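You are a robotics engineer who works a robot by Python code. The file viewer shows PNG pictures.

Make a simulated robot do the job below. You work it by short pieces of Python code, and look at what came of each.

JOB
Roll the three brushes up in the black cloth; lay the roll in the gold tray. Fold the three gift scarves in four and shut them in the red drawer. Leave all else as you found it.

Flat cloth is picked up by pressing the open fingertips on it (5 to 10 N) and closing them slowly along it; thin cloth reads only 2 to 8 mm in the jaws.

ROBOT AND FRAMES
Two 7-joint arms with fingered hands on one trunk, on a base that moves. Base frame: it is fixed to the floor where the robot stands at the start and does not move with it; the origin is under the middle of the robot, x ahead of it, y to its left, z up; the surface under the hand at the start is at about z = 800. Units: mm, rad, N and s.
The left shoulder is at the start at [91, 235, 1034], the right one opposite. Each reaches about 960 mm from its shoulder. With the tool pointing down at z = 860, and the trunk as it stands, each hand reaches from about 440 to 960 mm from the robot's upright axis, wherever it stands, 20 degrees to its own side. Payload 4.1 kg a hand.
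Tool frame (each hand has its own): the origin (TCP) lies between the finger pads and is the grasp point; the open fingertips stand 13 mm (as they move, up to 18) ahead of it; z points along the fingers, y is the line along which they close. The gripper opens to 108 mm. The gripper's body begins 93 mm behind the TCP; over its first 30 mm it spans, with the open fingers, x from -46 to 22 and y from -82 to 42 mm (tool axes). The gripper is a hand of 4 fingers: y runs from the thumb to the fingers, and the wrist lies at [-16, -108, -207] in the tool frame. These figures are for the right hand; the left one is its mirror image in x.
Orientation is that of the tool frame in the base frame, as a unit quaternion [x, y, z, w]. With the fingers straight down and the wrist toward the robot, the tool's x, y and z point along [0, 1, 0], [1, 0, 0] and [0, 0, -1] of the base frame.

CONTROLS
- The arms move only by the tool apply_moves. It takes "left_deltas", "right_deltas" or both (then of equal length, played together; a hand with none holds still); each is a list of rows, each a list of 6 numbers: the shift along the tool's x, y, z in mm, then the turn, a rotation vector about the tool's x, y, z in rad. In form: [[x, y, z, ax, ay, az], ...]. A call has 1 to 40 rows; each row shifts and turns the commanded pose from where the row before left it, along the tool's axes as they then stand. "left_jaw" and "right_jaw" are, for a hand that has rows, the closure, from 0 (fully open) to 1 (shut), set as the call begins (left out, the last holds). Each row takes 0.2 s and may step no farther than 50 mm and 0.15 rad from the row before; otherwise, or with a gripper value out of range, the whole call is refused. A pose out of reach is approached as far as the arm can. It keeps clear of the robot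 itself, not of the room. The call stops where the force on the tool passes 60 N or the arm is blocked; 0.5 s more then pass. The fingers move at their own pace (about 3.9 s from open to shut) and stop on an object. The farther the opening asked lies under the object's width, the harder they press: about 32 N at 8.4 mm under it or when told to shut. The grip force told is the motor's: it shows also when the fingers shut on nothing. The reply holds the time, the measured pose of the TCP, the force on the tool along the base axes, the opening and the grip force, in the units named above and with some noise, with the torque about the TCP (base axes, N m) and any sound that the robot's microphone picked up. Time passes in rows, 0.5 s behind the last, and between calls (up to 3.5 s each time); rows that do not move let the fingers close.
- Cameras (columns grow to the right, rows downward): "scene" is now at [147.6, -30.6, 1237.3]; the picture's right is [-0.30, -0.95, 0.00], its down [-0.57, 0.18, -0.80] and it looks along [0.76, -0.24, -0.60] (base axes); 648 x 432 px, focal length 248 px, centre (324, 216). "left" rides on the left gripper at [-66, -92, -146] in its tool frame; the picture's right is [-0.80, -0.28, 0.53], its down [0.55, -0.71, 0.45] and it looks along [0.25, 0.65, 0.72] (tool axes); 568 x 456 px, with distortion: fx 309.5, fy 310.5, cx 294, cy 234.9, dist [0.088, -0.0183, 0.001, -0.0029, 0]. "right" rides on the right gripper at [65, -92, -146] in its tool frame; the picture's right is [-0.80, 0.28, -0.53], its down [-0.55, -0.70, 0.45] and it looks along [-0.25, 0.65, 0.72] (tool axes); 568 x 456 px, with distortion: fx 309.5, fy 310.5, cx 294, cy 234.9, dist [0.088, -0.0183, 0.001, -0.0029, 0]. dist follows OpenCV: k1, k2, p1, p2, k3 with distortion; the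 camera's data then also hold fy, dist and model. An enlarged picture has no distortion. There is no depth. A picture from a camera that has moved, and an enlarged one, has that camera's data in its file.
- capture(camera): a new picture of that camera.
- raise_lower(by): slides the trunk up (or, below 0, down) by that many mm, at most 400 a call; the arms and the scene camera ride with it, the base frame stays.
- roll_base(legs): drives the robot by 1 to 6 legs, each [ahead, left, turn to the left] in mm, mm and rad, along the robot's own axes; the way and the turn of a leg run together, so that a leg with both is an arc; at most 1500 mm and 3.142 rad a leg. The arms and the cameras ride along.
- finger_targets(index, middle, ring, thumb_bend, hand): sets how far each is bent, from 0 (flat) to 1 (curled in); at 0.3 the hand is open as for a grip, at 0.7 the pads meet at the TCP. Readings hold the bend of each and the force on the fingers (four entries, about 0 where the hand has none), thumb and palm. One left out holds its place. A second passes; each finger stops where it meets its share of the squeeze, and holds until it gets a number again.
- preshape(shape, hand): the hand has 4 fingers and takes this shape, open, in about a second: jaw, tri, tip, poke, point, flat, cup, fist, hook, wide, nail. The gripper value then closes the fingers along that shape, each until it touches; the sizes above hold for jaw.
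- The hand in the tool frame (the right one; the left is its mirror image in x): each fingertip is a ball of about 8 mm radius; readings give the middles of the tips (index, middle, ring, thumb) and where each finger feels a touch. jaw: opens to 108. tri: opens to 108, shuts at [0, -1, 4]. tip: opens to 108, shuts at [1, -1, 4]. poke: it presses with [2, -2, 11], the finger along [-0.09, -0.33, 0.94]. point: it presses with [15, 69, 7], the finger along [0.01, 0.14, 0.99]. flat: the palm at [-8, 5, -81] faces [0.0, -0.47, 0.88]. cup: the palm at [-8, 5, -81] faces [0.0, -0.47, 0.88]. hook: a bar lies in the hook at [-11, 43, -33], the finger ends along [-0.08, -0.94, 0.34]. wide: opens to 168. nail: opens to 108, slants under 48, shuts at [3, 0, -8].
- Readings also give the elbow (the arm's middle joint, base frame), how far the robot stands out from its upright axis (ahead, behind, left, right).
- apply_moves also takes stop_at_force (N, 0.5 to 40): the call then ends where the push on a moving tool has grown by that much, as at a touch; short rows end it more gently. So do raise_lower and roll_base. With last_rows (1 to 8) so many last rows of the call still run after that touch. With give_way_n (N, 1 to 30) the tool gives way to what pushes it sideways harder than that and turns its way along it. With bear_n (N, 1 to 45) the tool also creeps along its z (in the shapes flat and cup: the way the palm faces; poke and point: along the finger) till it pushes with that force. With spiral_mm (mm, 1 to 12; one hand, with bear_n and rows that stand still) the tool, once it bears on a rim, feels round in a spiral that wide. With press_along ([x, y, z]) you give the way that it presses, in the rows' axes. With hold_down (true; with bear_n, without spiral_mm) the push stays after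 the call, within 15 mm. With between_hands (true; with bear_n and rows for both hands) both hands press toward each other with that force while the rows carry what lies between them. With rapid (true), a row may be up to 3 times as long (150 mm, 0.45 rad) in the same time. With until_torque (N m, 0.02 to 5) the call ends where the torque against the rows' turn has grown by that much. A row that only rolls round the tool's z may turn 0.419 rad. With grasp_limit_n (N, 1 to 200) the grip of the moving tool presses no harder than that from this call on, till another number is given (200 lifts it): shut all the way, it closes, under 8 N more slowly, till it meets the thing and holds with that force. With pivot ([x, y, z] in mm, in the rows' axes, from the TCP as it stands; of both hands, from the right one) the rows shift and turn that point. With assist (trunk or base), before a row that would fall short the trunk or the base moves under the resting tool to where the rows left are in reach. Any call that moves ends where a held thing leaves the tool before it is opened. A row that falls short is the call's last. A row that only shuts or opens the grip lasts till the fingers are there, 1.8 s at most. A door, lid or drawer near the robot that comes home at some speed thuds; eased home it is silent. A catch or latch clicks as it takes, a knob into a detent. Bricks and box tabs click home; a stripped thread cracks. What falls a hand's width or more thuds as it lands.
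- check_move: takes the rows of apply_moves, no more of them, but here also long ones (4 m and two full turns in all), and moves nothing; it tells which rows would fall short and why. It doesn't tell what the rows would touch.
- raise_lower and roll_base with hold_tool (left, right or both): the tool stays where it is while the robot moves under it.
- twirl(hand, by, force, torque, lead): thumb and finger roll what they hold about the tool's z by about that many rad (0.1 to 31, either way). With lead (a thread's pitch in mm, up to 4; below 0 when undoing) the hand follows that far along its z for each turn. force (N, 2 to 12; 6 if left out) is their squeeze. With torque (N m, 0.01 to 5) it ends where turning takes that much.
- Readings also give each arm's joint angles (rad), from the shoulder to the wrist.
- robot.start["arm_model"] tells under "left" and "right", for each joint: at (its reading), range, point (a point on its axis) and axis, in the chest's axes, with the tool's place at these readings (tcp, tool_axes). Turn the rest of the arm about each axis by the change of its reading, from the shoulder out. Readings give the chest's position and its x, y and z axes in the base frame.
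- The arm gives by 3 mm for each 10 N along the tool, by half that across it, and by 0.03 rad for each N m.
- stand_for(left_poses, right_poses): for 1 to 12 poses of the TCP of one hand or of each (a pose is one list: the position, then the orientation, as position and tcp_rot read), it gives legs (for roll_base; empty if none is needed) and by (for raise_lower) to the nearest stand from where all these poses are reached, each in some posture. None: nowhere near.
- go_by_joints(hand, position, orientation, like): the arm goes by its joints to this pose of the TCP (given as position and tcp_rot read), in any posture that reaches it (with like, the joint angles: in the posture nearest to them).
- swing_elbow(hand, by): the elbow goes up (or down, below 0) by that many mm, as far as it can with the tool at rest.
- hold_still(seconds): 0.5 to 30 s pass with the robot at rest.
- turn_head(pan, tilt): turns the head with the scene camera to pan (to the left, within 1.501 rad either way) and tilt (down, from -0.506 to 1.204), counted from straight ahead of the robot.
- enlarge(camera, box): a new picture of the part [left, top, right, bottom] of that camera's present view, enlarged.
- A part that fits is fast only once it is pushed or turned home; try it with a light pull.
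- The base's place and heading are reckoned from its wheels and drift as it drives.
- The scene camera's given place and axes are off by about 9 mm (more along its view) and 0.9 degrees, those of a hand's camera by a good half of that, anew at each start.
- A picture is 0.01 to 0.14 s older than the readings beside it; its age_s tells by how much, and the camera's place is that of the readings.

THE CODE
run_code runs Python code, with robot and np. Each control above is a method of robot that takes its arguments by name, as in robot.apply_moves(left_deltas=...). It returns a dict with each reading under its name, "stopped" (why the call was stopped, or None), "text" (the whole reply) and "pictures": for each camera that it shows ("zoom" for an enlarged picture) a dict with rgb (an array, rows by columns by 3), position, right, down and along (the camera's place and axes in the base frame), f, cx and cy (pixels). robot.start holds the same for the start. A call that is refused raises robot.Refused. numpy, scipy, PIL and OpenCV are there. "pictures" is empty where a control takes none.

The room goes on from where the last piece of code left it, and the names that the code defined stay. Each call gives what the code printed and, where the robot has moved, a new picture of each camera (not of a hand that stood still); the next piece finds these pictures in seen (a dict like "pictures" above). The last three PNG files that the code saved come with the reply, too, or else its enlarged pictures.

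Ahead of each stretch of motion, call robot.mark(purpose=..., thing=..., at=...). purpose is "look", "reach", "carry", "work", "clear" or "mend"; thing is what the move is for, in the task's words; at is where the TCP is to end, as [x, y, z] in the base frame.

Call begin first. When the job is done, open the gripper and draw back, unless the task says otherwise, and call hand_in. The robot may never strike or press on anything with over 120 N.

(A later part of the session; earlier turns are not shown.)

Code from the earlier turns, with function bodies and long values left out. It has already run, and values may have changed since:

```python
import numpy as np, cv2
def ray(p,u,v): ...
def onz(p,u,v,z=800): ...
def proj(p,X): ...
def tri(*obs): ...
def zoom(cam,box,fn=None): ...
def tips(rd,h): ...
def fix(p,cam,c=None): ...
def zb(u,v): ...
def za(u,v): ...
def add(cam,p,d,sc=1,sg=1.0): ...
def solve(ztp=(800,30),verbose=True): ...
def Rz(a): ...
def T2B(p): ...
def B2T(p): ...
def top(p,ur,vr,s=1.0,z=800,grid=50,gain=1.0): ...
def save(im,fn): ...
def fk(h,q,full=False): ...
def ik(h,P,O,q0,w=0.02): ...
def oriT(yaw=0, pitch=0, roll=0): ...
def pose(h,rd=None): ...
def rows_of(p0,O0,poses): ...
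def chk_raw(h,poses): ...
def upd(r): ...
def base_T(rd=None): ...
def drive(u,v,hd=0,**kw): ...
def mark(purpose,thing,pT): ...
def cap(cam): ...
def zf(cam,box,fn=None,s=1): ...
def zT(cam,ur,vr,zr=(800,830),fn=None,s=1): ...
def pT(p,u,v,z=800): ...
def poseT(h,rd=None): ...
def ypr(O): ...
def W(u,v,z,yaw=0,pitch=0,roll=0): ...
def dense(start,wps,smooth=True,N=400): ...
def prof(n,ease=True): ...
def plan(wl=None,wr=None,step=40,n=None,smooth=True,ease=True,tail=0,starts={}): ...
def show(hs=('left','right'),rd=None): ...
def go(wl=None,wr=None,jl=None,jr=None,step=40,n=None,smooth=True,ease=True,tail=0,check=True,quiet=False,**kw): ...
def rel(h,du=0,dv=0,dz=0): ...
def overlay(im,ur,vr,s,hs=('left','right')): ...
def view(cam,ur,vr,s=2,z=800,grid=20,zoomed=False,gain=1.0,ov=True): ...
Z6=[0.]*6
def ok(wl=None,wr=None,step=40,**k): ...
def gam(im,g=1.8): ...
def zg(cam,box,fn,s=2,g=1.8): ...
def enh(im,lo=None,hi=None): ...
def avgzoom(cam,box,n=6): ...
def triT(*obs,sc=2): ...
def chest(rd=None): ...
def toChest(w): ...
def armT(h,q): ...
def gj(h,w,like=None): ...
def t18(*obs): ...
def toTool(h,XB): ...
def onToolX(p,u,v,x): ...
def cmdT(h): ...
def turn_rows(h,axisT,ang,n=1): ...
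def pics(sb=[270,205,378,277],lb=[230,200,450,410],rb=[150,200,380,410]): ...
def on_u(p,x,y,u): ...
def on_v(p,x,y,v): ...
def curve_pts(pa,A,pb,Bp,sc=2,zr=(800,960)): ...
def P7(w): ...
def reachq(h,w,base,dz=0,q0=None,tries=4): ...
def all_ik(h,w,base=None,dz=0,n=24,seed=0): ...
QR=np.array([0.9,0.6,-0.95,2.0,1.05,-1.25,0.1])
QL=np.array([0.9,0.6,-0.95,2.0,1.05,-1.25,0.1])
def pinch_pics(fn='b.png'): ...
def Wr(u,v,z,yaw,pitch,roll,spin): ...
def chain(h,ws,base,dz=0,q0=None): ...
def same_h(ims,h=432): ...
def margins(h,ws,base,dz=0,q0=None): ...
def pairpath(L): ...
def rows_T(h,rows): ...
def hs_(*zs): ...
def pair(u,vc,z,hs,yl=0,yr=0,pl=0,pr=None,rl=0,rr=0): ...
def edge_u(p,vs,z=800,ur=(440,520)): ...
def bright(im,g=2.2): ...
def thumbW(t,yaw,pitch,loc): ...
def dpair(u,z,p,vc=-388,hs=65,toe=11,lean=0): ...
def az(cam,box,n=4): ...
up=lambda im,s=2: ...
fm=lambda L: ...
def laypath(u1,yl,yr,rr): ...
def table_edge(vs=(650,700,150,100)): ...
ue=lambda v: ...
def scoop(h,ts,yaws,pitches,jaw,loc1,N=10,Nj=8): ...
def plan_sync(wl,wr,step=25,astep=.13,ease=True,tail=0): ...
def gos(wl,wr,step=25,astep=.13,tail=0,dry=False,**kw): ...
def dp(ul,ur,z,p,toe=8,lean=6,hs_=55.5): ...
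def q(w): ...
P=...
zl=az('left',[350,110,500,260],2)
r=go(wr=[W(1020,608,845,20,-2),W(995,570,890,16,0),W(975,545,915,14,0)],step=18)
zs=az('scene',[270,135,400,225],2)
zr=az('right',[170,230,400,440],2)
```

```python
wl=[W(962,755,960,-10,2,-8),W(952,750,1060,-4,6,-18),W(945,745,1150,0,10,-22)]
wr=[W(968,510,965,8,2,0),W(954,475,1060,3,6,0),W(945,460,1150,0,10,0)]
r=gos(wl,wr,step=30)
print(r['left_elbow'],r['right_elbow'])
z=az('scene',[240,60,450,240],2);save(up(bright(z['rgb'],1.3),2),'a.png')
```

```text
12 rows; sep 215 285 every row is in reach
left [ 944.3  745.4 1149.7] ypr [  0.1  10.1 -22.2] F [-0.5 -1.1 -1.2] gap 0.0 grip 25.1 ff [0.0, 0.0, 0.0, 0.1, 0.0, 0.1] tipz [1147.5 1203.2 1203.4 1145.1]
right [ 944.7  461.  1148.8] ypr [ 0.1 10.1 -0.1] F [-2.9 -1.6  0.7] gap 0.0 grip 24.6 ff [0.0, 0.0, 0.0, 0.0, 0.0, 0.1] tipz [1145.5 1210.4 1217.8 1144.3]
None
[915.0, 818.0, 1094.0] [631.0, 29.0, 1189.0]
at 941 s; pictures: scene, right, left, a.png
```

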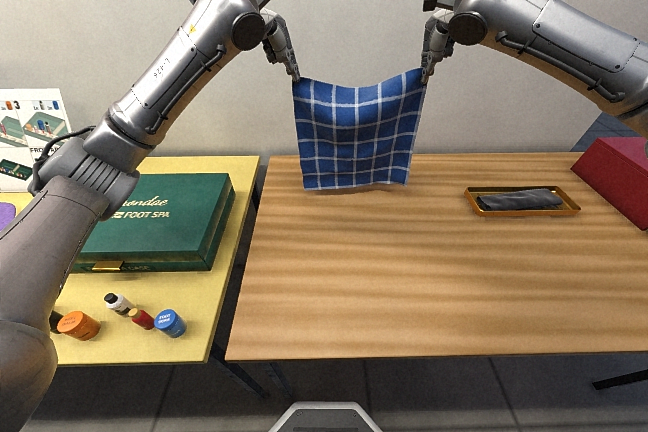

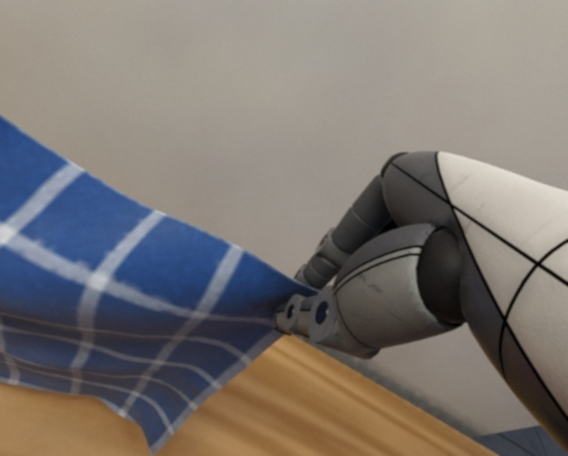

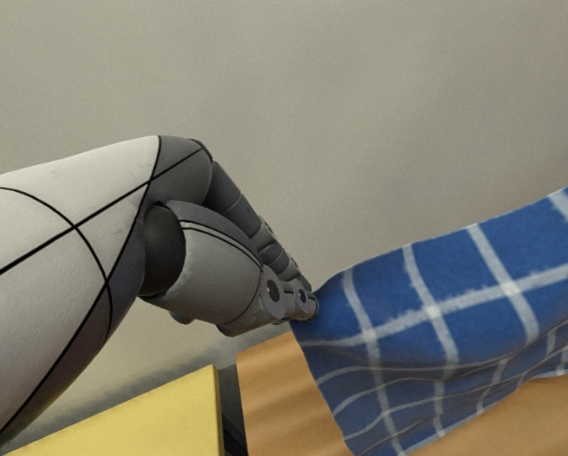

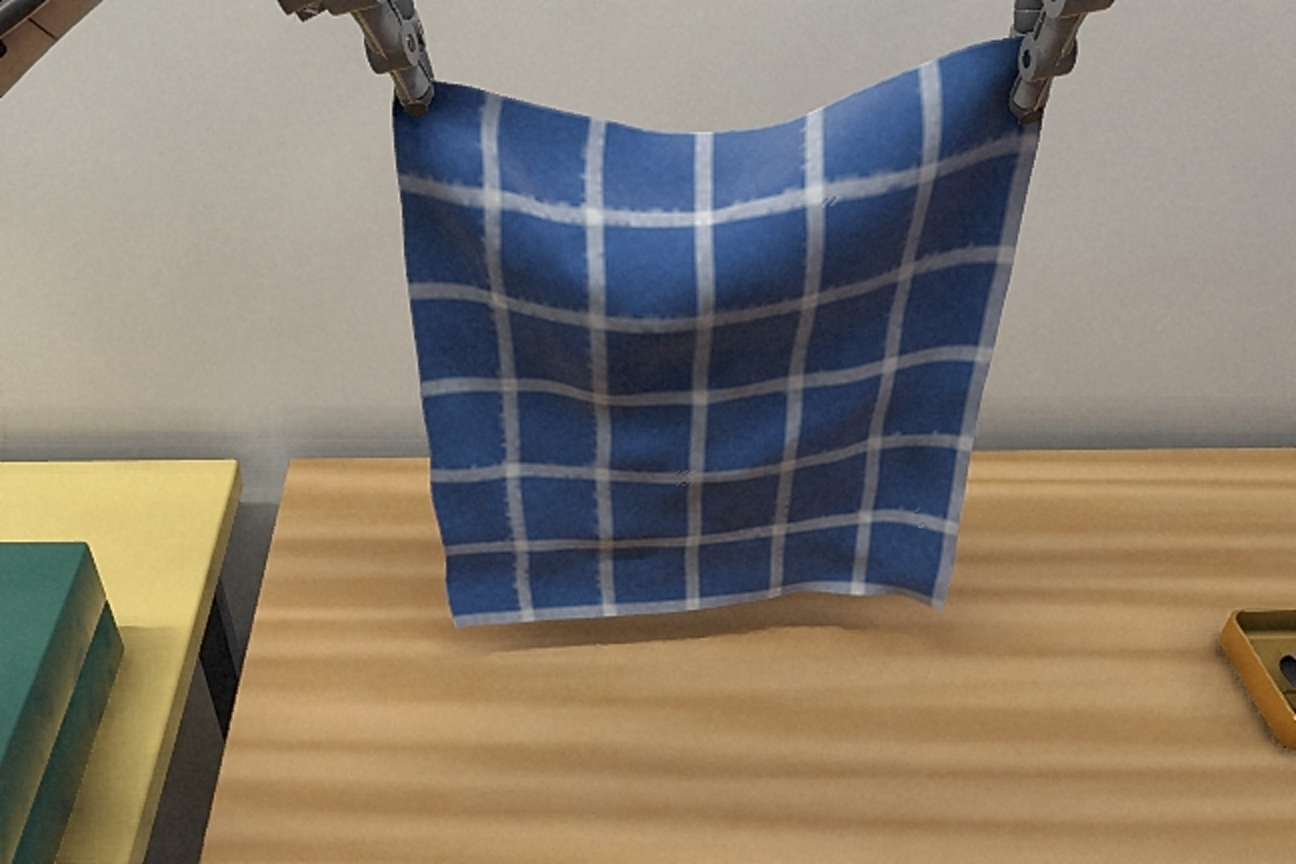

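```python
def lay2(vc=425,hsep=152,u1=560):
    L=[(878,1132,0),(860,1094,.1),(782,1012,.35),(700,932,.6),(620,860,.85),(u1,822,1)]
    wl=[W(u,vc+hsep,z,0,10+10*s,-22+12*s) for u,z,s in L]
    wr=[W(u+16*s,vc-hsep,z-14*(1-s),0,10+10*s,0) for u,z,s in L]
    return wl,wr
wl,wr=lay2()
for base in [(119,480),(119,440)]:
    print(base);chain('left',wl,base);chain('right',wr,base)
    print('centre pinch');chain('left',[W(720,572,900,-90,0),W(720,572,860,-150,0),W(720,572,811,-180,0)],base,q0=QL);chain('right',[W(720,278,812,0,0)],base,q0=QR)
```

```text
(119, 480)
   l [ 878.  577. 1132.] e=0.0 m=0.54(j6) [ 1.19  0.67 -0.56  1.76  0.84 -1.47  1.1 ] elb [ 560.  868. 1082.]
   l [ 860.  577. 1094.] e=0.0 m=0.55(j6) [ 1.1   0.67 -0.58  1.86  0.76 -1.46  1.14] elb [ 547.  879. 1052.]
   l [ 782.  577. 1012.] e=0.0 m=0.35(j4) [ 0.88  0.7  -0.66  2.17  0.54 -1.51  1.26] elb [502. 907. 983.]
   l [700. 577. 932.] e=0.0 m=0.14(j4) [ 0.66  0.69 -0.81  2.38  0.23 -1.56  1.33] elb [445. 922. 920.]
   l [620. 577. 860.] e=0.0 m=0.04(j4) [ 0.45  0.68 -1.03  2.47 -0.16 -1.57  1.36] elb [375. 928. 867.]
   l [560. 577. 822.] e=0.0 m=0.02(j4) [ 0.22  0.6  -1.11  2.49 -0.44 -1.55  1.26] elb [294. 911. 820.]
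   r [ 878.  273. 1118.] e=0.0 m=0.57(j6) [ 1.34  0.98 -0.91  1.8   0.93 -1.44  1.05] elb [ 525.   21. 1170.]
   r [ 862.  273. 1081.] e=0.0 m=0.59(j6) [ 1.25  1.01 -0.92  1.9   0.86 -1.41  1.11] elb [ 513.    6. 1147.]
   r [ 788.  273. 1003.] e=0.0 m=0.31(j4) [ 1.03  1.08 -0.94  2.2   0.63 -1.43  1.3 ] elb [ 472.  -32. 1097.]
   r [710. 273. 926.] e=0.0 m=0.10(j4) [ 0.79  1.1  -1.01  2.41  0.31 -1.46  1.44] elb [ 425.  -55. 1042.]
   r [634. 273. 858.] e=0.0 m=0.02(j4) [ 0.24  0.74 -0.72  2.49 -0.1  -1.55  1.04] elb [308.   5. 860.]
   r [576. 273. 822.] e=10.3 m=0.02(j4) [-0.17  0.14 -0.46  2.49 -0.36 -1.36  0.36] elb [155. 205. 760.]
centre pinch
   l [720. 572. 900.] e=0.0 m=0.63(j4) [ 0.93  0.75 -0.69  1.89  1.55 -1.37 -0.45] elb [ 508.  919. 1010.]
   l [720. 572. 860.] e=0.0 m=0.27(j6) [ 1.19  0.61 -0.96  1.44  1.95 -1.74 -1.54] elb [ 566.  841. 1064.]
   l [720. 572. 811.] e=0.0 m=0.08(j6) [ 1.22  0.47 -1.09  1.29  1.85 -1.93 -2.03] elb [ 578.  788. 1053.]
   r [720. 278. 812.] e=0.0 m=0.37(j4) [ 0.5   0.7  -0.67  2.14  0.37 -1.58  0.99] elb [399.  29. 891.]
(119, 440)
   l [ 878.  577. 1132.] e=0.0 m=0.55(j6) [ 1.15  0.72 -0.5   1.77  0.88 -1.46  1.05] elb [ 548.  852. 1078.]
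   l [ 860.  577. 1094.] e=0.0 m=0.56(j6) [ 1.05  0.73 -0.52  1.88  0.81 -1.45  1.08] elb [ 533.  864. 1049.]
   l [ 782.  577. 1012.] e=0.0 m=0.33(j4) [ 0.82  0.76 -0.58  2.19  0.59 -1.48  1.19] elb [482. 893. 980.]
   l [700. 577. 932.] e=0.0 m=0.11(j4) [ 0.57  0.76 -0.7   2.4   0.28 -1.5   1.26] elb [416. 909. 917.]
   l [620. 577. 860.] e=0.0 m=0.02(j4) [ 0.17  0.45 -0.67  2.49 -0.13 -1.51  0.91] elb [285. 828. 796.]
   l [560. 577. 822.] e=9.4 m=0.02(j4) [-0.17  0.18 -0.65  2.49 -0.39 -1.32  0.58] elb [149. 729. 761.]
   r [ 878.  273. 1118.] e=0.0 m=0.53(j6) [ 1.37  0.91 -0.93  1.79  0.9  -1.47  1.1 ] elb [ 542.    7. 1171.]
   r [ 862.  273. 1081.] e=0.0 m=0.55(j6) [ 1.29  0.93 -0.95  1.89  0.83 -1.46  1.17] elb [ 533.   -8. 1147.]
   r [ 788.  273. 1003.] e=0.0 m=0.33(j4) [ 1.09  0.99 -0.99  2.19  0.61 -1.5   1.35] elb [ 498.  -44. 1093.]
   r [710. 273. 926.] e=0.0 m=0.11(j4) [ 0.88  1.   -1.09  2.4   0.3  -1.56  1.49] elb [ 459.  -65. 1035.]
   r [634. 273. 858.] e=0.0 m=0.02(j4) [ 0.55  0.9  -1.11  2.49 -0.1  -1.62  1.42] elb [390. -61. 936.]
   r [576. 273. 822.] e=0.0 m=0.02(j4) [-0.1   0.24 -0.63  2.49 -0.43 -1.45  0.55] elb [180. 131. 763.]
centre pinch
   l [720. 572. 900.] e=0.0 m=0.61(j6) [ 0.89  0.81 -0.64  1.89  1.6  -1.39 -0.52] elb [ 492.  902. 1011.]
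   l [720. 572. 860.] e=0.0 m=0.21(j6) [ 1.14  0.66 -0.9   1.47  1.93 -1.8  -1.56] elb [ 554.  827. 1055.]
   l [720. 572. 811.] e=0.0 m=0.05(j6) [ 1.18  0.54 -1.06  1.35  1.83 -1.96 -2.05] elb [ 569.  779. 1048.]
   r [720. 278. 812.] e=0.0 m=0.38(j6) [ 0.55  0.63 -0.74  2.13  0.33 -1.63  1.04] elb [419.  15. 886.]
at 941 s; pictures: none, as the robot has not moved
```

```python
p=cap('scene')
print('jar base',pT(p,175,334),'top',on_u(p,166,318,pT(p,173,330)[0]))
print('tray',pT(p,466,188,820),pT(p,480,212,820))
def lay2(vc=412,hsep=152,u0=905,pe=0):
    L=[(u0,1132,0),(u0-18,1094,.1),(u0-96,1012,.35),(u0-178,932,.6),(u0-258,860,.85),(u0-322,820,1)]
    wl=[W(u,vc+hsep,z,0,10+(pe-10)*s,-22+10*s) for u,z,s in L]
    wr=[W(u+16*s,vc-hsep,z-14*(1-s),0,10+(pe-10)*s,0) for u,z,s in L]
    return wl,wr
wl,wr=lay2()
for base in [(130,465)]:
    print(base);chain('left',wl,base);chain('right',wr,base)
    print('centre pinch');chain('left',[W(745,559,900,-90,0),W(745,559,860,-150,0),W(745,559,811,-180,0)],base,q0=QL);chain('right',[W(745,265,812,0,0)],base,q0=QR)
```

```text
jar base [512.995 985.163 800.   ] top [520.8   976.633 865.396]
tray [953.257 229.534 820.   ] [846.885 229.788 820.   ]
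(130, 465)
   l [ 905.  564. 1132.] e=0.0 m=0.57(j6) [ 1.2   0.66 -0.56  1.69  0.84 -1.44  1.07] elb [ 574.  847. 1086.]
   l [ 887.  564. 1094.] e=0.0 m=0.56(j6) [ 1.13  0.66 -0.58  1.78  0.8  -1.45  1.11] elb [ 564.  857. 1061.]
   l [ 809.  564. 1012.] e=0.0 m=0.45(j4) [ 0.94  0.69 -0.63  2.06  0.7  -1.53  1.23] elb [ 527.  886. 1001.]
   l [727. 564. 932.] e=0.0 m=0.23(j4) [ 0.75  0.71 -0.73  2.29  0.55 -1.6   1.33] elb [481. 905. 948.]
   l [647. 564. 860.] e=0.0 m=0.08(j4) [ 0.58  0.7  -0.87  2.43  0.36 -1.66  1.4 ] elb [431. 914. 902.]
   l [583. 564. 820.] e=0.0 m=0.02(j4) [ 0.27  0.43 -0.78  2.49  0.08 -1.81  1.08] elb [333. 841. 802.]
   r [ 905.  260. 1118.] e=0.0 m=0.59(j6) [ 1.35  0.95 -0.92  1.73  0.93 -1.41  1.02] elb [ 543.   16. 1170.]
   r [ 889.  260. 1081.] e=0.0 m=0.60(j6) [ 1.28  0.97 -0.93  1.81  0.89 -1.41  1.07] elb [ 534.    4. 1151.]
   r [ 815.  260. 1003.] e=0.0 m=0.43(j4) [ 1.11  1.05 -0.94  2.09  0.8  -1.44  1.23] elb [ 500.  -33. 1112.]
   r [737. 260. 926.] e=0.0 m=0.21(j4) [ 0.93  1.09 -0.99  2.31  0.66 -1.47  1.37] elb [ 464.  -58. 1072.]
   r [661. 260. 858.] e=0.0 m=0.06(j4) [ 0.75  1.11 -1.08  2.46  0.47 -1.5   1.47] elb [ 426.  -73. 1032.]
   r [599. 260. 820.] e=0.0 m=0.02(j4) [ 0.17  0.44 -0.5   2.49  0.09 -1.88  0.72] elb [302.  82. 798.]
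centre pinch
   l [745. 559. 900.] e=0.0 m=0.62(j6) [ 0.95  0.73 -0.68  1.83  1.55 -1.38 -0.49] elb [ 524.  897. 1011.]
   l [745. 559. 860.] e=0.0 m=0.23(j6) [ 1.2   0.58 -0.94  1.37  1.92 -1.77 -1.57] elb [ 580.  816. 1062.]
   l [745. 559. 811.] e=0.0 m=0.06(j6) [ 1.23  0.44 -1.08  1.21  1.82 -1.95 -2.08] elb [ 591.  762. 1053.]
   r [745. 265. 812.] e=0.0 m=0.42(j4) [ 0.51  0.67 -0.65  2.1   0.37 -1.58  0.95] elb [417.  25. 887.]
at 942 s; pictures: none, as the robot has not moved
```

```python
wl,wr=lay2(vc=432,u0=902)
base=(85,475);chain('left',wl,base);chain('right',wr,base)
chain('left',[W(740,579,900,-90,0),W(740,579,860,-150,0),W(740,579,811,-180,0)],base,q0=QL);chain('right',[W(740,285,812,0,0)],base,q0=QR)
mark('carry','blue scarf, to the free table top',(902,432,1132))
r=drive(88,482,0);show()
print(table_edge((600,700,400,250)))
p=cap('scene')
```

```text
l [ 902.  584. 1132.] e=0.0 m=0.65(j6) [ 1.25  0.63 -0.58  1.51  0.86 -1.36  0.97] elb [ 537.  843. 1100.]
   l [ 884.  584. 1094.] e=0.0 m=0.64(j6) [ 1.18  0.64 -0.59  1.61  0.83 -1.37  1.01] elb [ 527.  855. 1073.]
   l [ 806.  584. 1012.] e=0.0 m=0.55(j6) [ 0.97  0.68 -0.62  1.92  0.72 -1.46  1.15] elb [ 490.  889. 1010.]
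   l [724. 584. 932.] e=0.0 m=0.36(j4) [ 0.78  0.7  -0.7   2.16  0.59 -1.52  1.26] elb [444. 912. 956.]
   l [644. 584. 860.] e=0.0 m=0.19(j4) [ 0.61  0.71 -0.81  2.32  0.42 -1.58  1.33] elb [394. 925. 910.]
   l [580. 584. 820.] e=0.0 m=0.08(j4) [ 0.49  0.71 -0.92  2.43  0.27 -1.63  1.37] elb [354. 931. 883.]
   r [ 902.  280. 1118.] e=0.0 m=0.65(j6) [ 1.4   0.87 -0.95  1.55  0.92 -1.36  0.95] elb [ 518.   58. 1174.]
   r [ 886.  280. 1081.] e=0.0 m=0.65(j6) [ 1.33  0.89 -0.96  1.64  0.89 -1.35  1.  ] elb [ 510.   44. 1154.]
   r [ 812.  280. 1003.] e=0.0 m=0.58(j4) [ 1.16  0.97 -0.97  1.93  0.8  -1.4   1.17] elb [ 477.    2. 1111.]
   r [734. 280. 926.] e=0.0 m=0.35(j4) [ 0.98  1.03 -1.01  2.17  0.68 -1.43  1.31] elb [ 441.  -27. 1071.]
   r [658. 280. 858.] e=0.0 m=0.18(j4) [ 0.81  1.05 -1.08  2.33  0.52 -1.46  1.42] elb [ 405.  -46. 1031.]
   r [596. 280. 820.] e=0.0 m=0.07(j4) [ 0.69  1.06 -1.14  2.45  0.38 -1.51  1.49] elb [ 375.  -56. 1006.]
   l [740. 579. 900.] e=0.0 m=0.60(j6) [ 1.    0.7  -0.67  1.66  1.58 -1.41 -0.6 ] elb [ 493.  891. 1019.]
   l [740. 579. 860.] e=0.0 m=0.19(j6) [ 1.27  0.51 -0.97  1.13  1.91 -1.82 -1.72] elb [ 547.  795. 1078.]
   l [740. 579. 811.] e=0.0 m=0.03(j6) [ 1.3   0.35 -1.11  0.94  1.78 -1.98 -2.26] elb [ 554.  733. 1067.]
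   r [740. 285. 812.] e=0.0 m=0.48(j6) [ 0.6   0.65 -0.68  1.96  0.4  -1.52  0.94] elb [401.  48. 901.]
base [ 91.1 479.   -0. ]
left [ 839.1  551.8 1149.7] ypr [  0.2  10.1 -22.1] F [-0.4 -0.2  1.4] gap 0.0 grip 25.2 ff [0.0, 0.0, 0.1, 0.0, 0.0, 0.1] tipz [1147.5 1203.3 1203.5 1145.1]
right [ 839.4  267.3 1149.1] ypr [ 0.1 10.1 -0.1] F [-0.5 -1.9  0.2] gap 0.0 grip 25.3 ff [0.0, 0.0, 0.0, 0.0, 0.0, 0.0] tipz [1145.8 1210.7 1218.1 1144.6]
[(600, 470.5), (700, 467.5), (400, 475.5), (250, 480.0)]
at 945 s; pictures: scene, right, left, 1901_zoom.png, 1903_zoom.png, 1905_zoom.png
```

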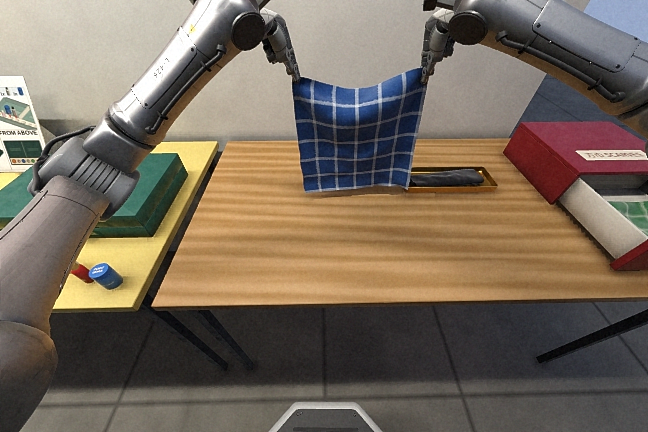

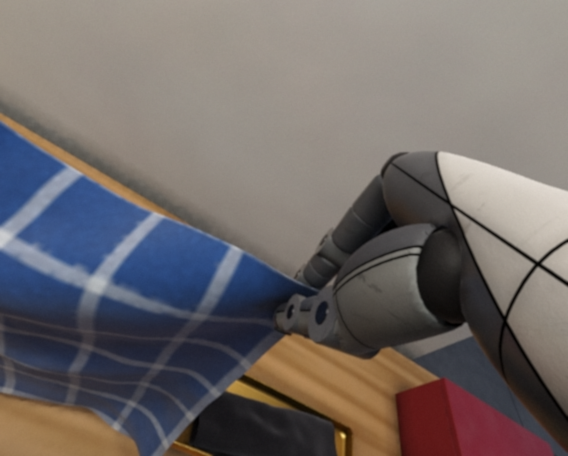

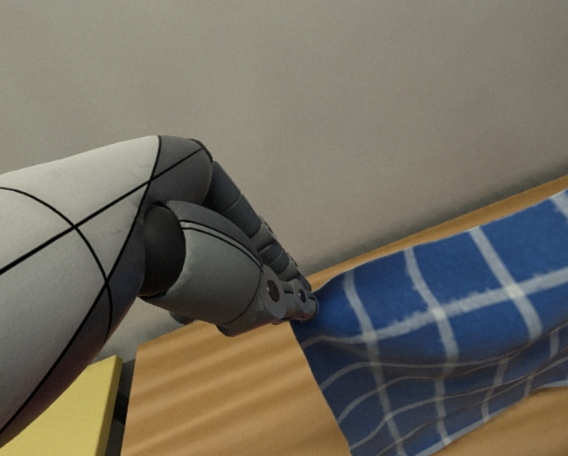

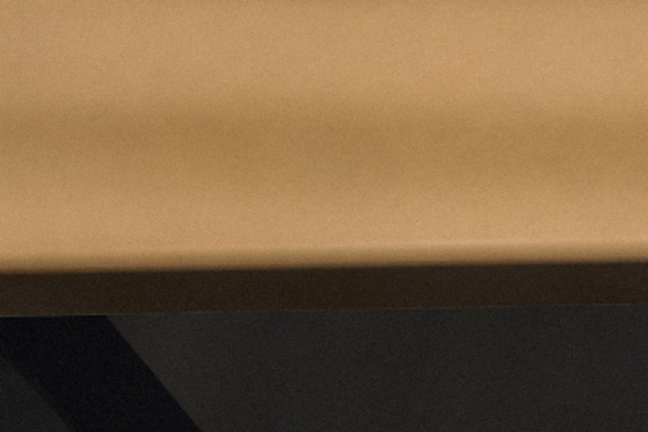

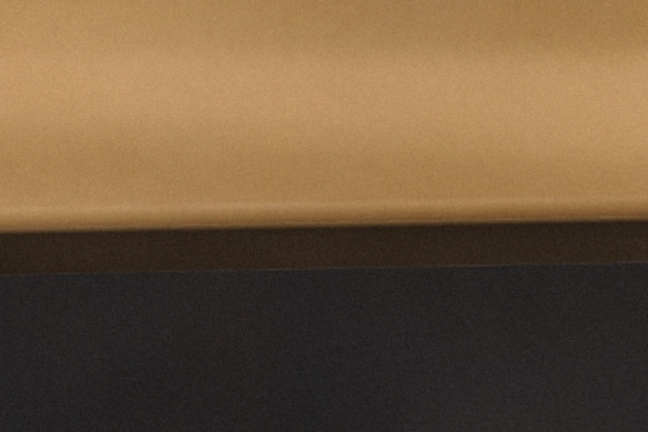

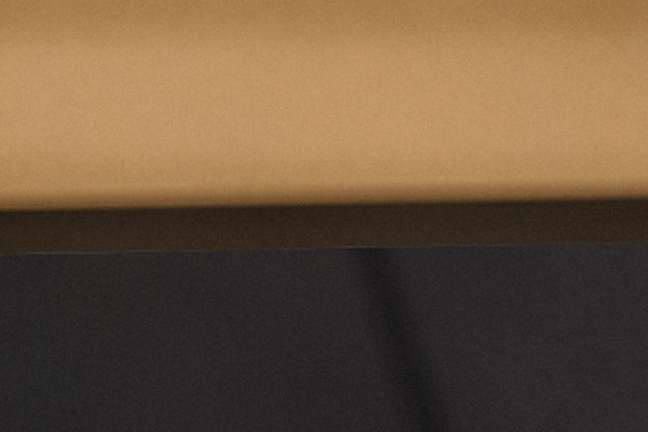

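```python
mark('work','blue scarf, lay it flat',(584,432,820))
wl,wr=lay2(vc=434,u0=902,hsep=151)
wl=[W(880,578,1148,0,10,-22)]+wl;wr=[W(880,281,1136,0,10,0)]+wr
r=gos(wl,wr,step=26)
print(r['left_elbow'],r['right_elbow'])
z=zT('scene',(530,940),(230,640));save(up(bright(z['rgb'],1.3),2),'a.png')
```

```text
24 rows; sep 286 302 every row is in reach
left [579.6 584.9 820.1] ypr [ -0.2   0.3 -12.2] F [ 0.7 -1.8 -0.9] gap 0.0 grip 25.0 ff [0.0, 0.0, 0.1, 0.0, 0.0, 0.0] tipz [816.8 879.7 883.5 816.9]
right [596.2 283.2 820. ] ypr [ 0.2 -0.2  0.1] F [-2.6  0.2  0.3] gap 0.0 grip 24.7 ff [0.0, 0.1, 0.0, 0.0, 0.1, 0.0] tipz [816.1 883.1 890.7 816.6]
None
[607.0, 792.0, 881.0] [346.0, -162.0, 1005.0]
at 950 s; pictures: scene, right, left, a.png
```

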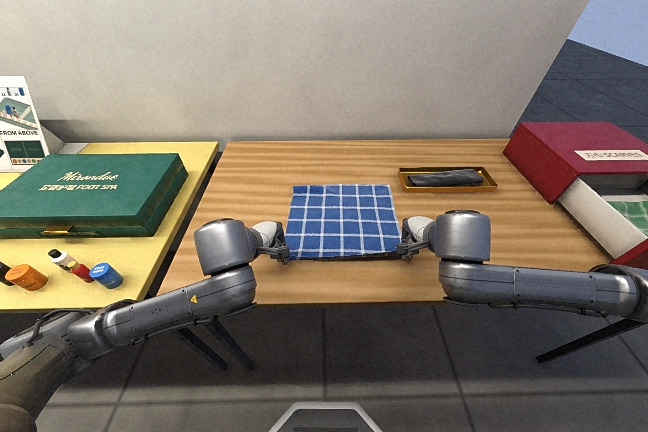

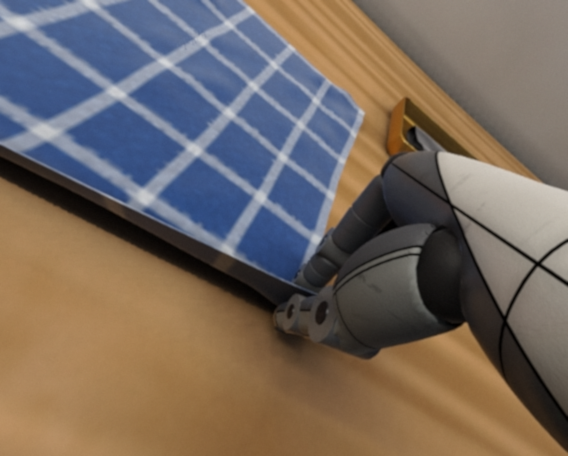

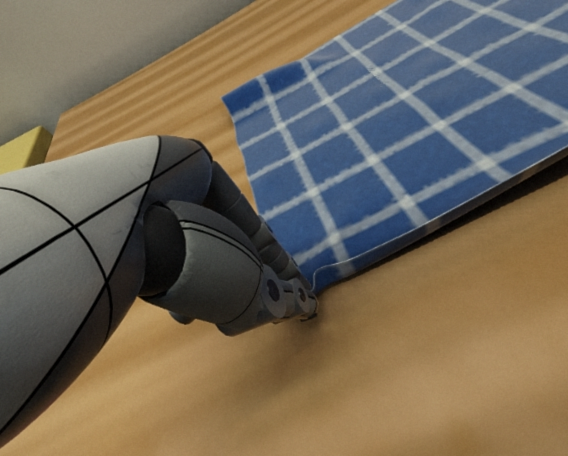

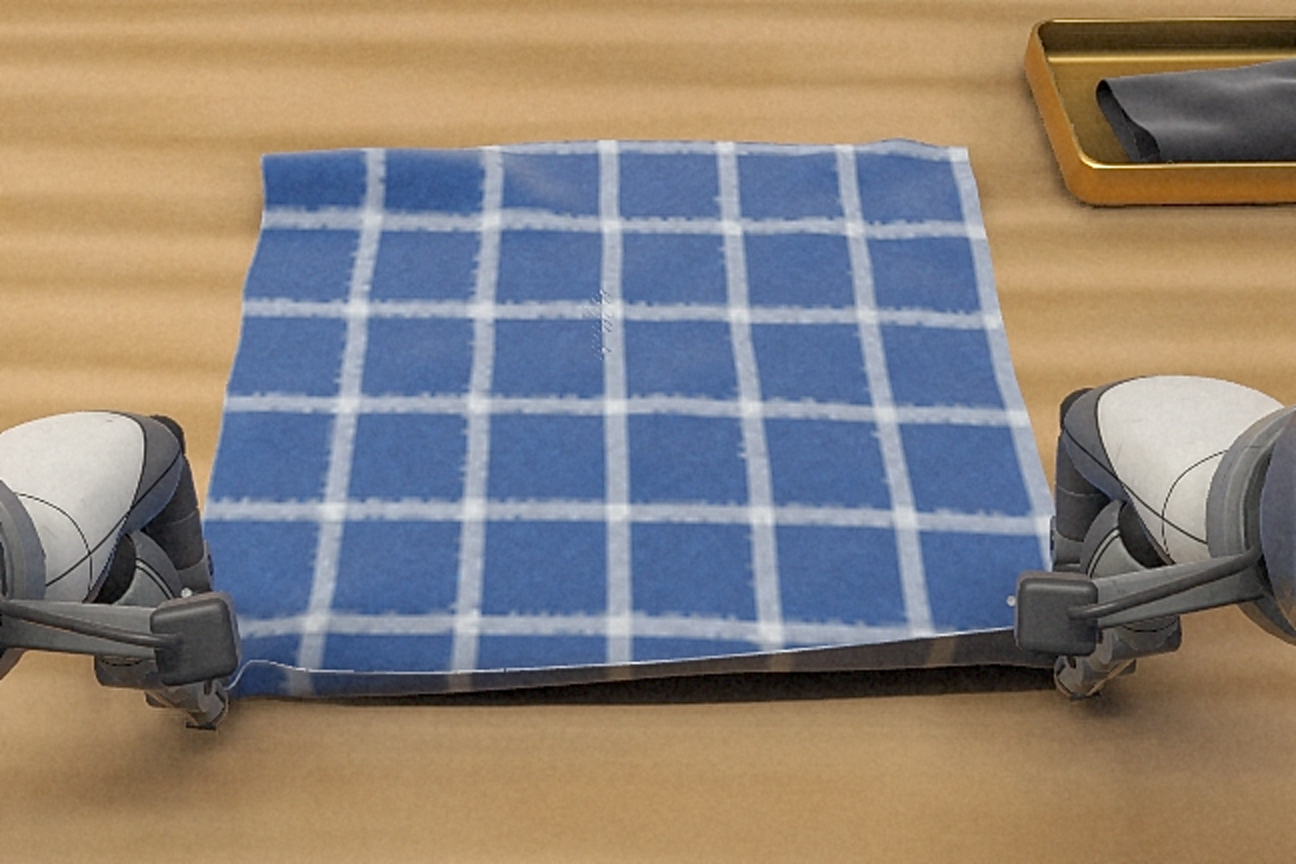

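```python
for nm,px in {'midL':(228,398),'midR':(1022,408),'midC':(615,399),'s2L':(243,302),'s2R':(998,313),'s4L':(205,503),'s4R':(1050,518),'farR':(968,148),'farC':(608,140)}.items():
    print(nm,np.round(pT(z,px[0]/2,px[1]/2,802),1))
pl=cap('left');pr=cap('right')
zl=zT('left',(700,780),(540,620),(800,805));zr=zT('right',(700,780),(250,330),(800,805))
def dots(z,pts):
    im=z['rgb'].copy()
    for x,y in proj(z,T2B(pts)): cv2.circle(im,(int(x),int(y)),3,(255,0,0),-1)
    return im
mL=pT(z,114,199,802);mR=pT(z,511,204,802)
save(np.hstack([dots(zl,[mL,mL+[0,-55,0]]),dots(zr,[mR,mR+[0,55,0]])]),'a.png')
```

```text
midL [724.5 592.3 802. ]
midR [721.7 274.8 802. ]
midC [725.2 437.1 802. ]
s2L [779.3 591.8 802. ]
s2R [775.4 274.5 802. ]
s4L [670.4 595.3 802. ]
s4R [665.7 275.1 802. ]
farR [882.9 268.4 802. ]
farC [887.2 433.8 802. ]
at 950 s; pictures: a.png
```

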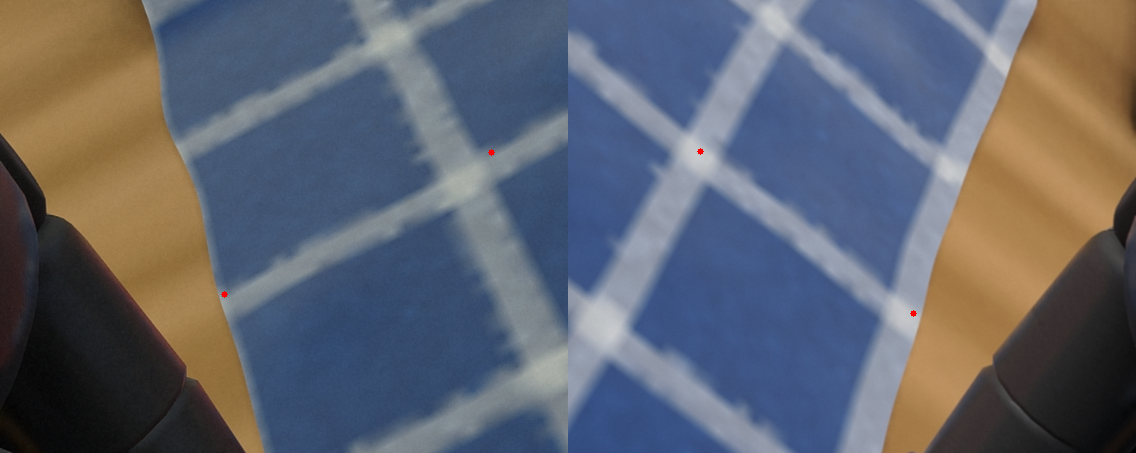

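```python
mark('clear','blue scarf, let go of the corners',(575,585,850))
wl=[W(574,587,821,0,-3,-10),W(574,590,850,-6,-4,-6)];wr=[W(586,283,820,0,-2,0),W(584,282,850,0,-3,0)]
print(ok(wl=wl,wr=wr))
r=go(wl=wl,wr=wr,jl=.73,jr=.73,n=6)
mark('reach','blue scarf, ends of the middle line',(724,574,811))
wl=[W(610,590,885,-35,0,0),W(675,585,890,-95,0,0),W(715,577,865,-150,0,0),W(724.5,574,838,-180,0,0)]
wr=[W(610,283,880,0,0,0),W(675,287,885,0,0,0),W(715,292,862,0,0,0),W(722,293,838,0,0,0)]
r=gos(wl,wr,step=30,astep=.145)
print(np.round(B2T(tips(r,'left')),1)[[0,3]],np.round(B2T(tips(r,'right')),1)[[0,3]])
z=zT('scene',(530,940),(230,640));save(up(bright(z['rgb'],1.3),2),'a.png')
```

```text
(True, 'every row is in reach')
left [573.8 589.6 849.7] ypr [-5.7 -4.2 -6. ] F [ 0.4 -0.9 -1.1] gap 31.9 grip 0.1 ff [0.1, 0.0, 0.0, 0.0, 0.1, 0.1] tipz [844.2 900.5 905.9 848.2]
right [583.5 281.6 850.3] ypr [-0.1 -2.8 -0.2] F [-1.2 -2.2  1.3] gap 29.7 grip 0.0 ff [0.0, 0.0, 0.0, 0.0, 0.0, 0.0] tipz [845.4 901.9 910.7 846.4]
25 rows; sep 281 308 every row is in reach
left [725.2 573.8 838.1] ypr [-180.     0.3    0. ] F [-1.  -1.   0.7] gap 31.9 grip 0.0 ff [0.1, 0.0, 0.0, 0.1, 0.0, 0.0] tipz [834.4 890.  897.1 835. ]
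right [722.2 292.6 836.9] ypr [-0.1  0.  -0.2] F [-2.  -1.6  0.4] gap 29.7 grip 0.1 ff [0.1, 0.0, 0.0, 0.1, 0.0, 0.0] tipz [833.1 888.4 897.  831.9]
None
[[702.3 573.5 834.4]
 [747.6 572.6 835. ]] [[744.8 292.3 833.1]
 [700.1 291.9 831.9]]
at 957 s; pictures: scene, right, left, a.png
```

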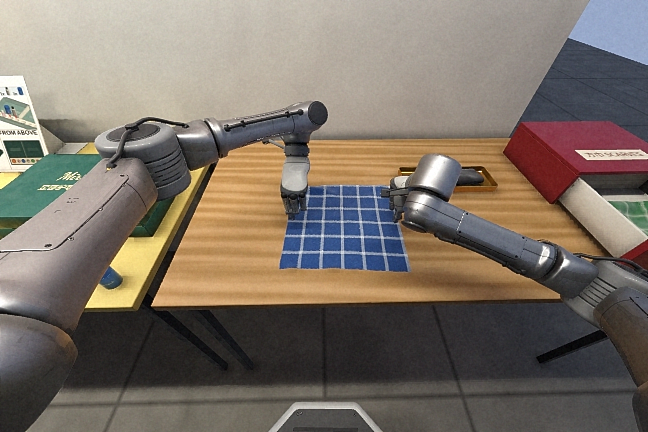

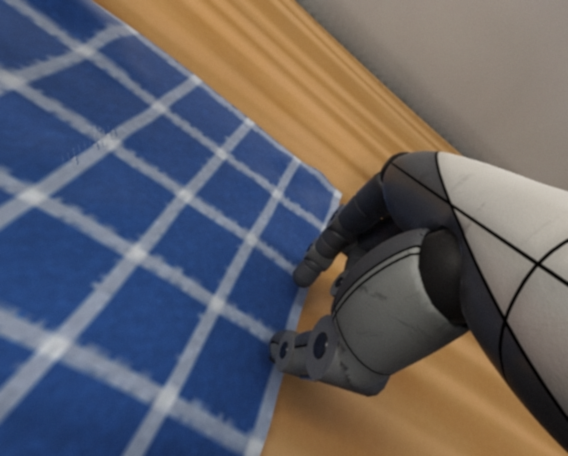

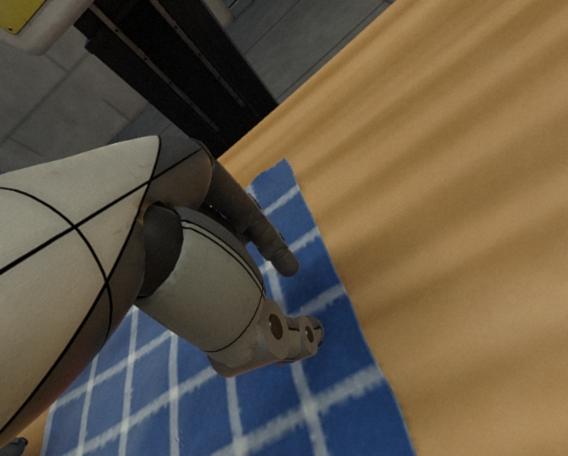

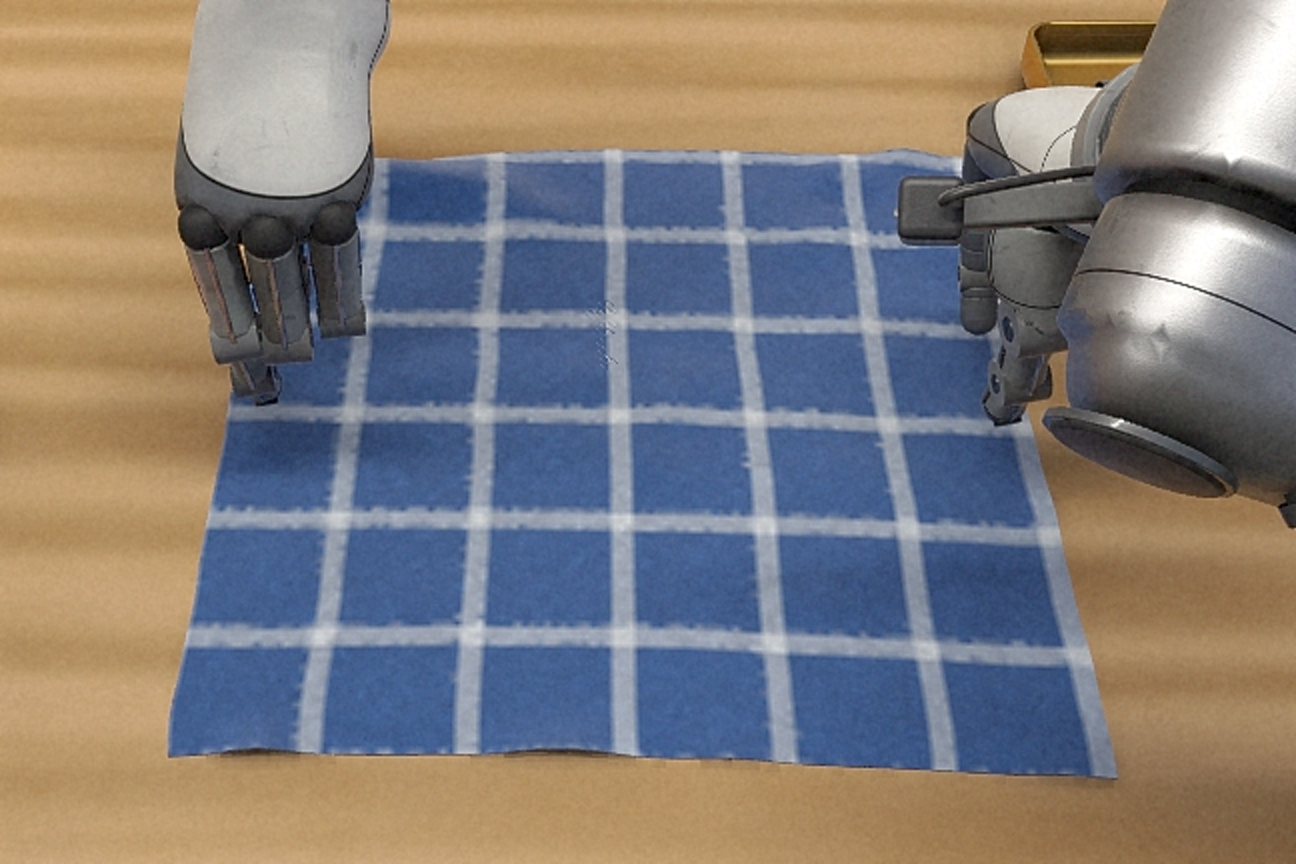

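```python
for nm,px in {'midL':(229,407),'midR':(1025,418),'midC':(619,408),'nearL':(168,756),'nearR':(1117,778),'nearC':(624,756),'farC':(613,150)}.items():
    print(nm,np.round(pT(z,px[0]/2,px[1]/2,802),1))
zl=zT('left',(690,760),(550,610),(800,805));zr=zT('right',(690,760),(260,350),(800,805))
save(np.hstack([dots(zl,[[724.5,592,802],[724.5,574,802]]),dots(zr,[[722,275,802],[722,293,802],[722,330,802]])]),'a.png')
```

```text
midL [719.9 592.6 802. ]
midR [716.4 273.3 802. ]
midC [720.6 435.6 802. ]
nearL [559.5 596.2 802. ]
nearR [553.5 274.2 802. ]
nearC [560.7 440.5 802. ]
farC [881.6 431.7 802. ]
at 957 s; pictures: a.png
```

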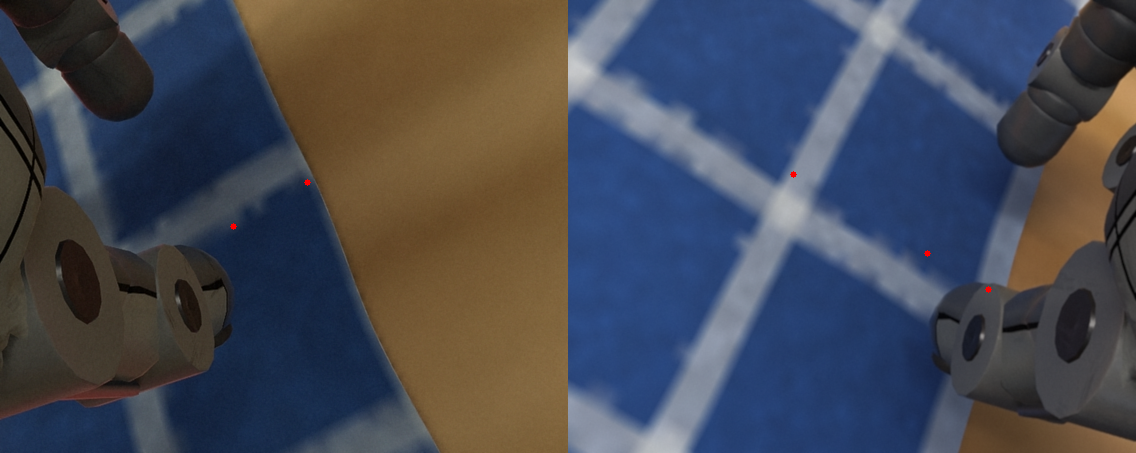

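```python
r=go(wl=[W(721,574.5,822,-180,0,0),W(720.5,574.5,811,-180,0,0)],wr=[W(717,291.5,823,0,0,0),W(716.5,291.5,812,0,0,0)],step=12)
r=upd(robot.apply_moves(left_deltas=[Z6]*10 if np.ndim(Z6)==1 else Z6*10,right_deltas=[Z6]*10 if np.ndim(Z6)==1 else Z6*10,left_jaw=1,right_jaw=1,grasp_limit_n=25));show()
print(r['left_fingertips'],r['right_fingertips'])
pinch_pics('a.png')
```

```text
left [719.8 574.5 812.3] ypr [-180.    -0.1   -0.1] F [ 0.7 -2.   3.8] gap 31.9 grip 8.5 ff [0.0, 0.1, 0.0, 0.0, 0.1, 0.0] tipz [808.6 864.2 871.3 809.3]
right [716.1 291.9 814.5] ypr [-0.1 -0.   0. ] F [-1.8 -1.1  4.4] gap 29.9 grip 0.1 ff [0.0, 0.0, 0.0, 0.0, 0.0, 0.0] tipz [810.7 866.  874.5 809.5]
left [720.2 574.4 811.4] ypr [-179.9   -0.2   -0.1] F [ 1.1 -0.2  2.2] gap 7.9 grip 25.2 ff [0.0, 0.1, 0.0, 0.0, 0.0, 0.1] tipz [807.4 876.2 882.4 809.5]
right [716.7 292.1 814.9] ypr [-0.1  0.1 -0.1] F [-2.4 -1.4  5.9] gap 0.0 grip 24.7 ff [0.1, 0.0, 0.0, 0.1, 0.0, 0.0] tipz [809.8 878.5 885.8 810.5]
[[-2.3, 6.1, 4.0], [8.9, -2.4, -64.8], [27.1, -4.3, -71.0], [-1.1, -8.0, 1.9]] [[2.3, 6.3, 5.1], [-9.6, -3.3, -63.6], [-26.6, -4.1, -70.9], [-0.2, -8.4, 4.4]]
at 963 s; pictures: scene, right, left, a.png
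```

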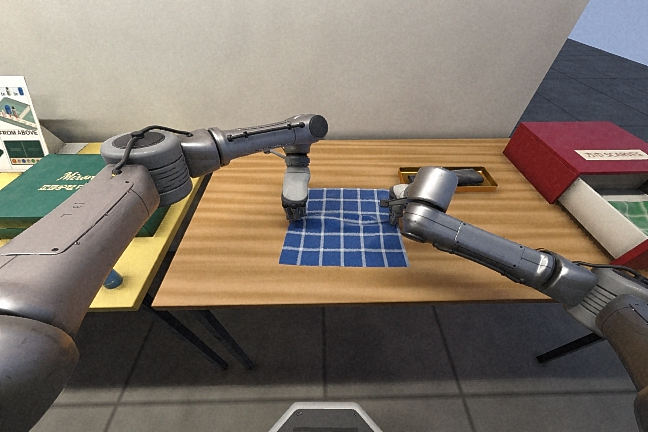

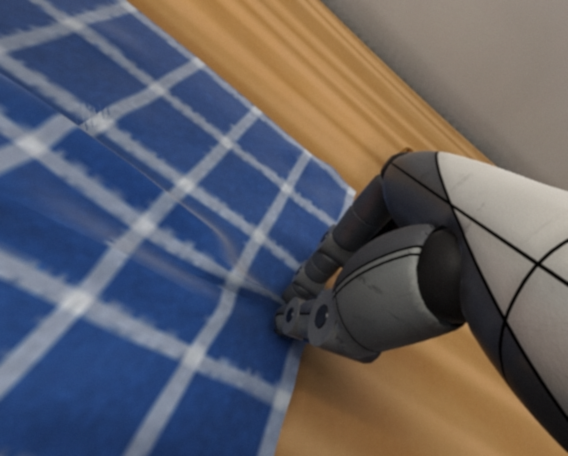

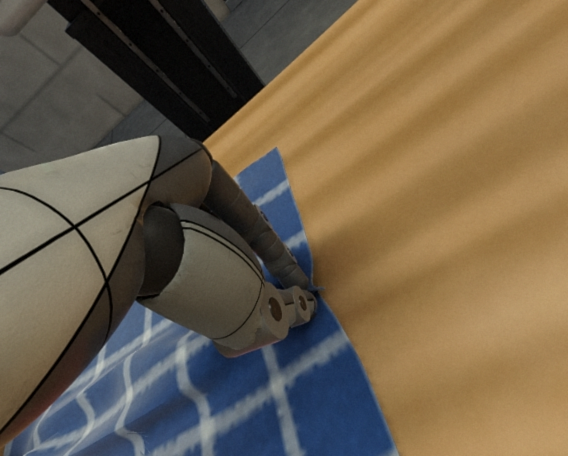

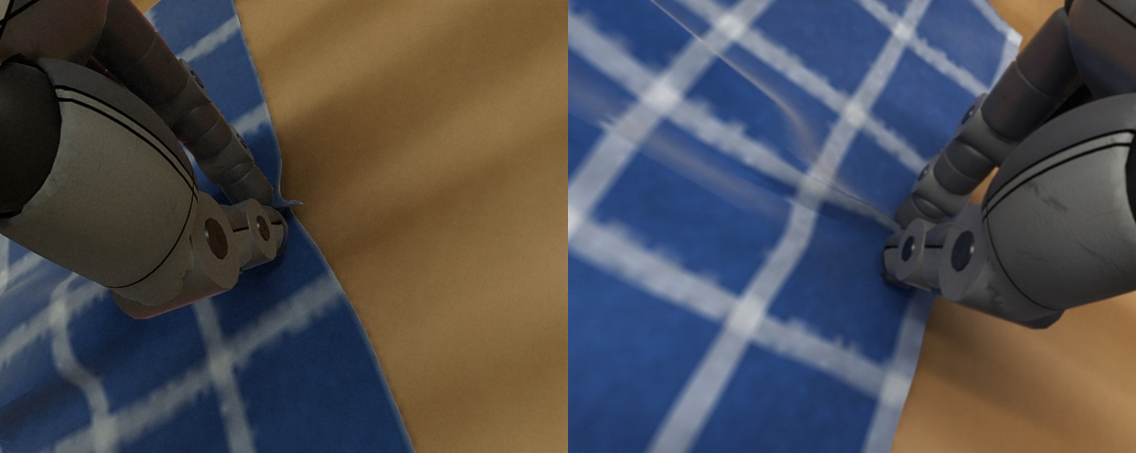

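```python
mark('work','blue scarf, first fold',(720,433,992))
r=gos([W(720,574.5,868,-180,-3,0)],[W(717,292,869,0,0,0)],step=14)
z=zT('scene',(560,900),(230,640),(800,880));save(up(bright(z['rgb'],1.3),1.5),'a.png');pinch_pics('b.png')
```

```text
8 rows; sep 282 283 every row is in reach
left [720.3 574.4 867. ] ypr [179.8  -2.9  -0.4] F [ 0.  -0.1 -0.1] gap 5.1 grip 24.6 ff [0.0, 0.1, 0.0, 0.1, 0.0, 0.1] tipz [863.7 931.8 937.9 865.5]
right [717.2 291.8 865.8] ypr [ 0.3 -0.   0. ] F [-1.6 -1.9  1.5] gap 0.0 grip 24.9 ff [0.1, 0.1, 0.1, 0.0, 0.0, 0.1] tipz [860.7 929.4 936.7 861.4]
None
at 965 s; pictures: scene, right, left, a.png, b.png
```

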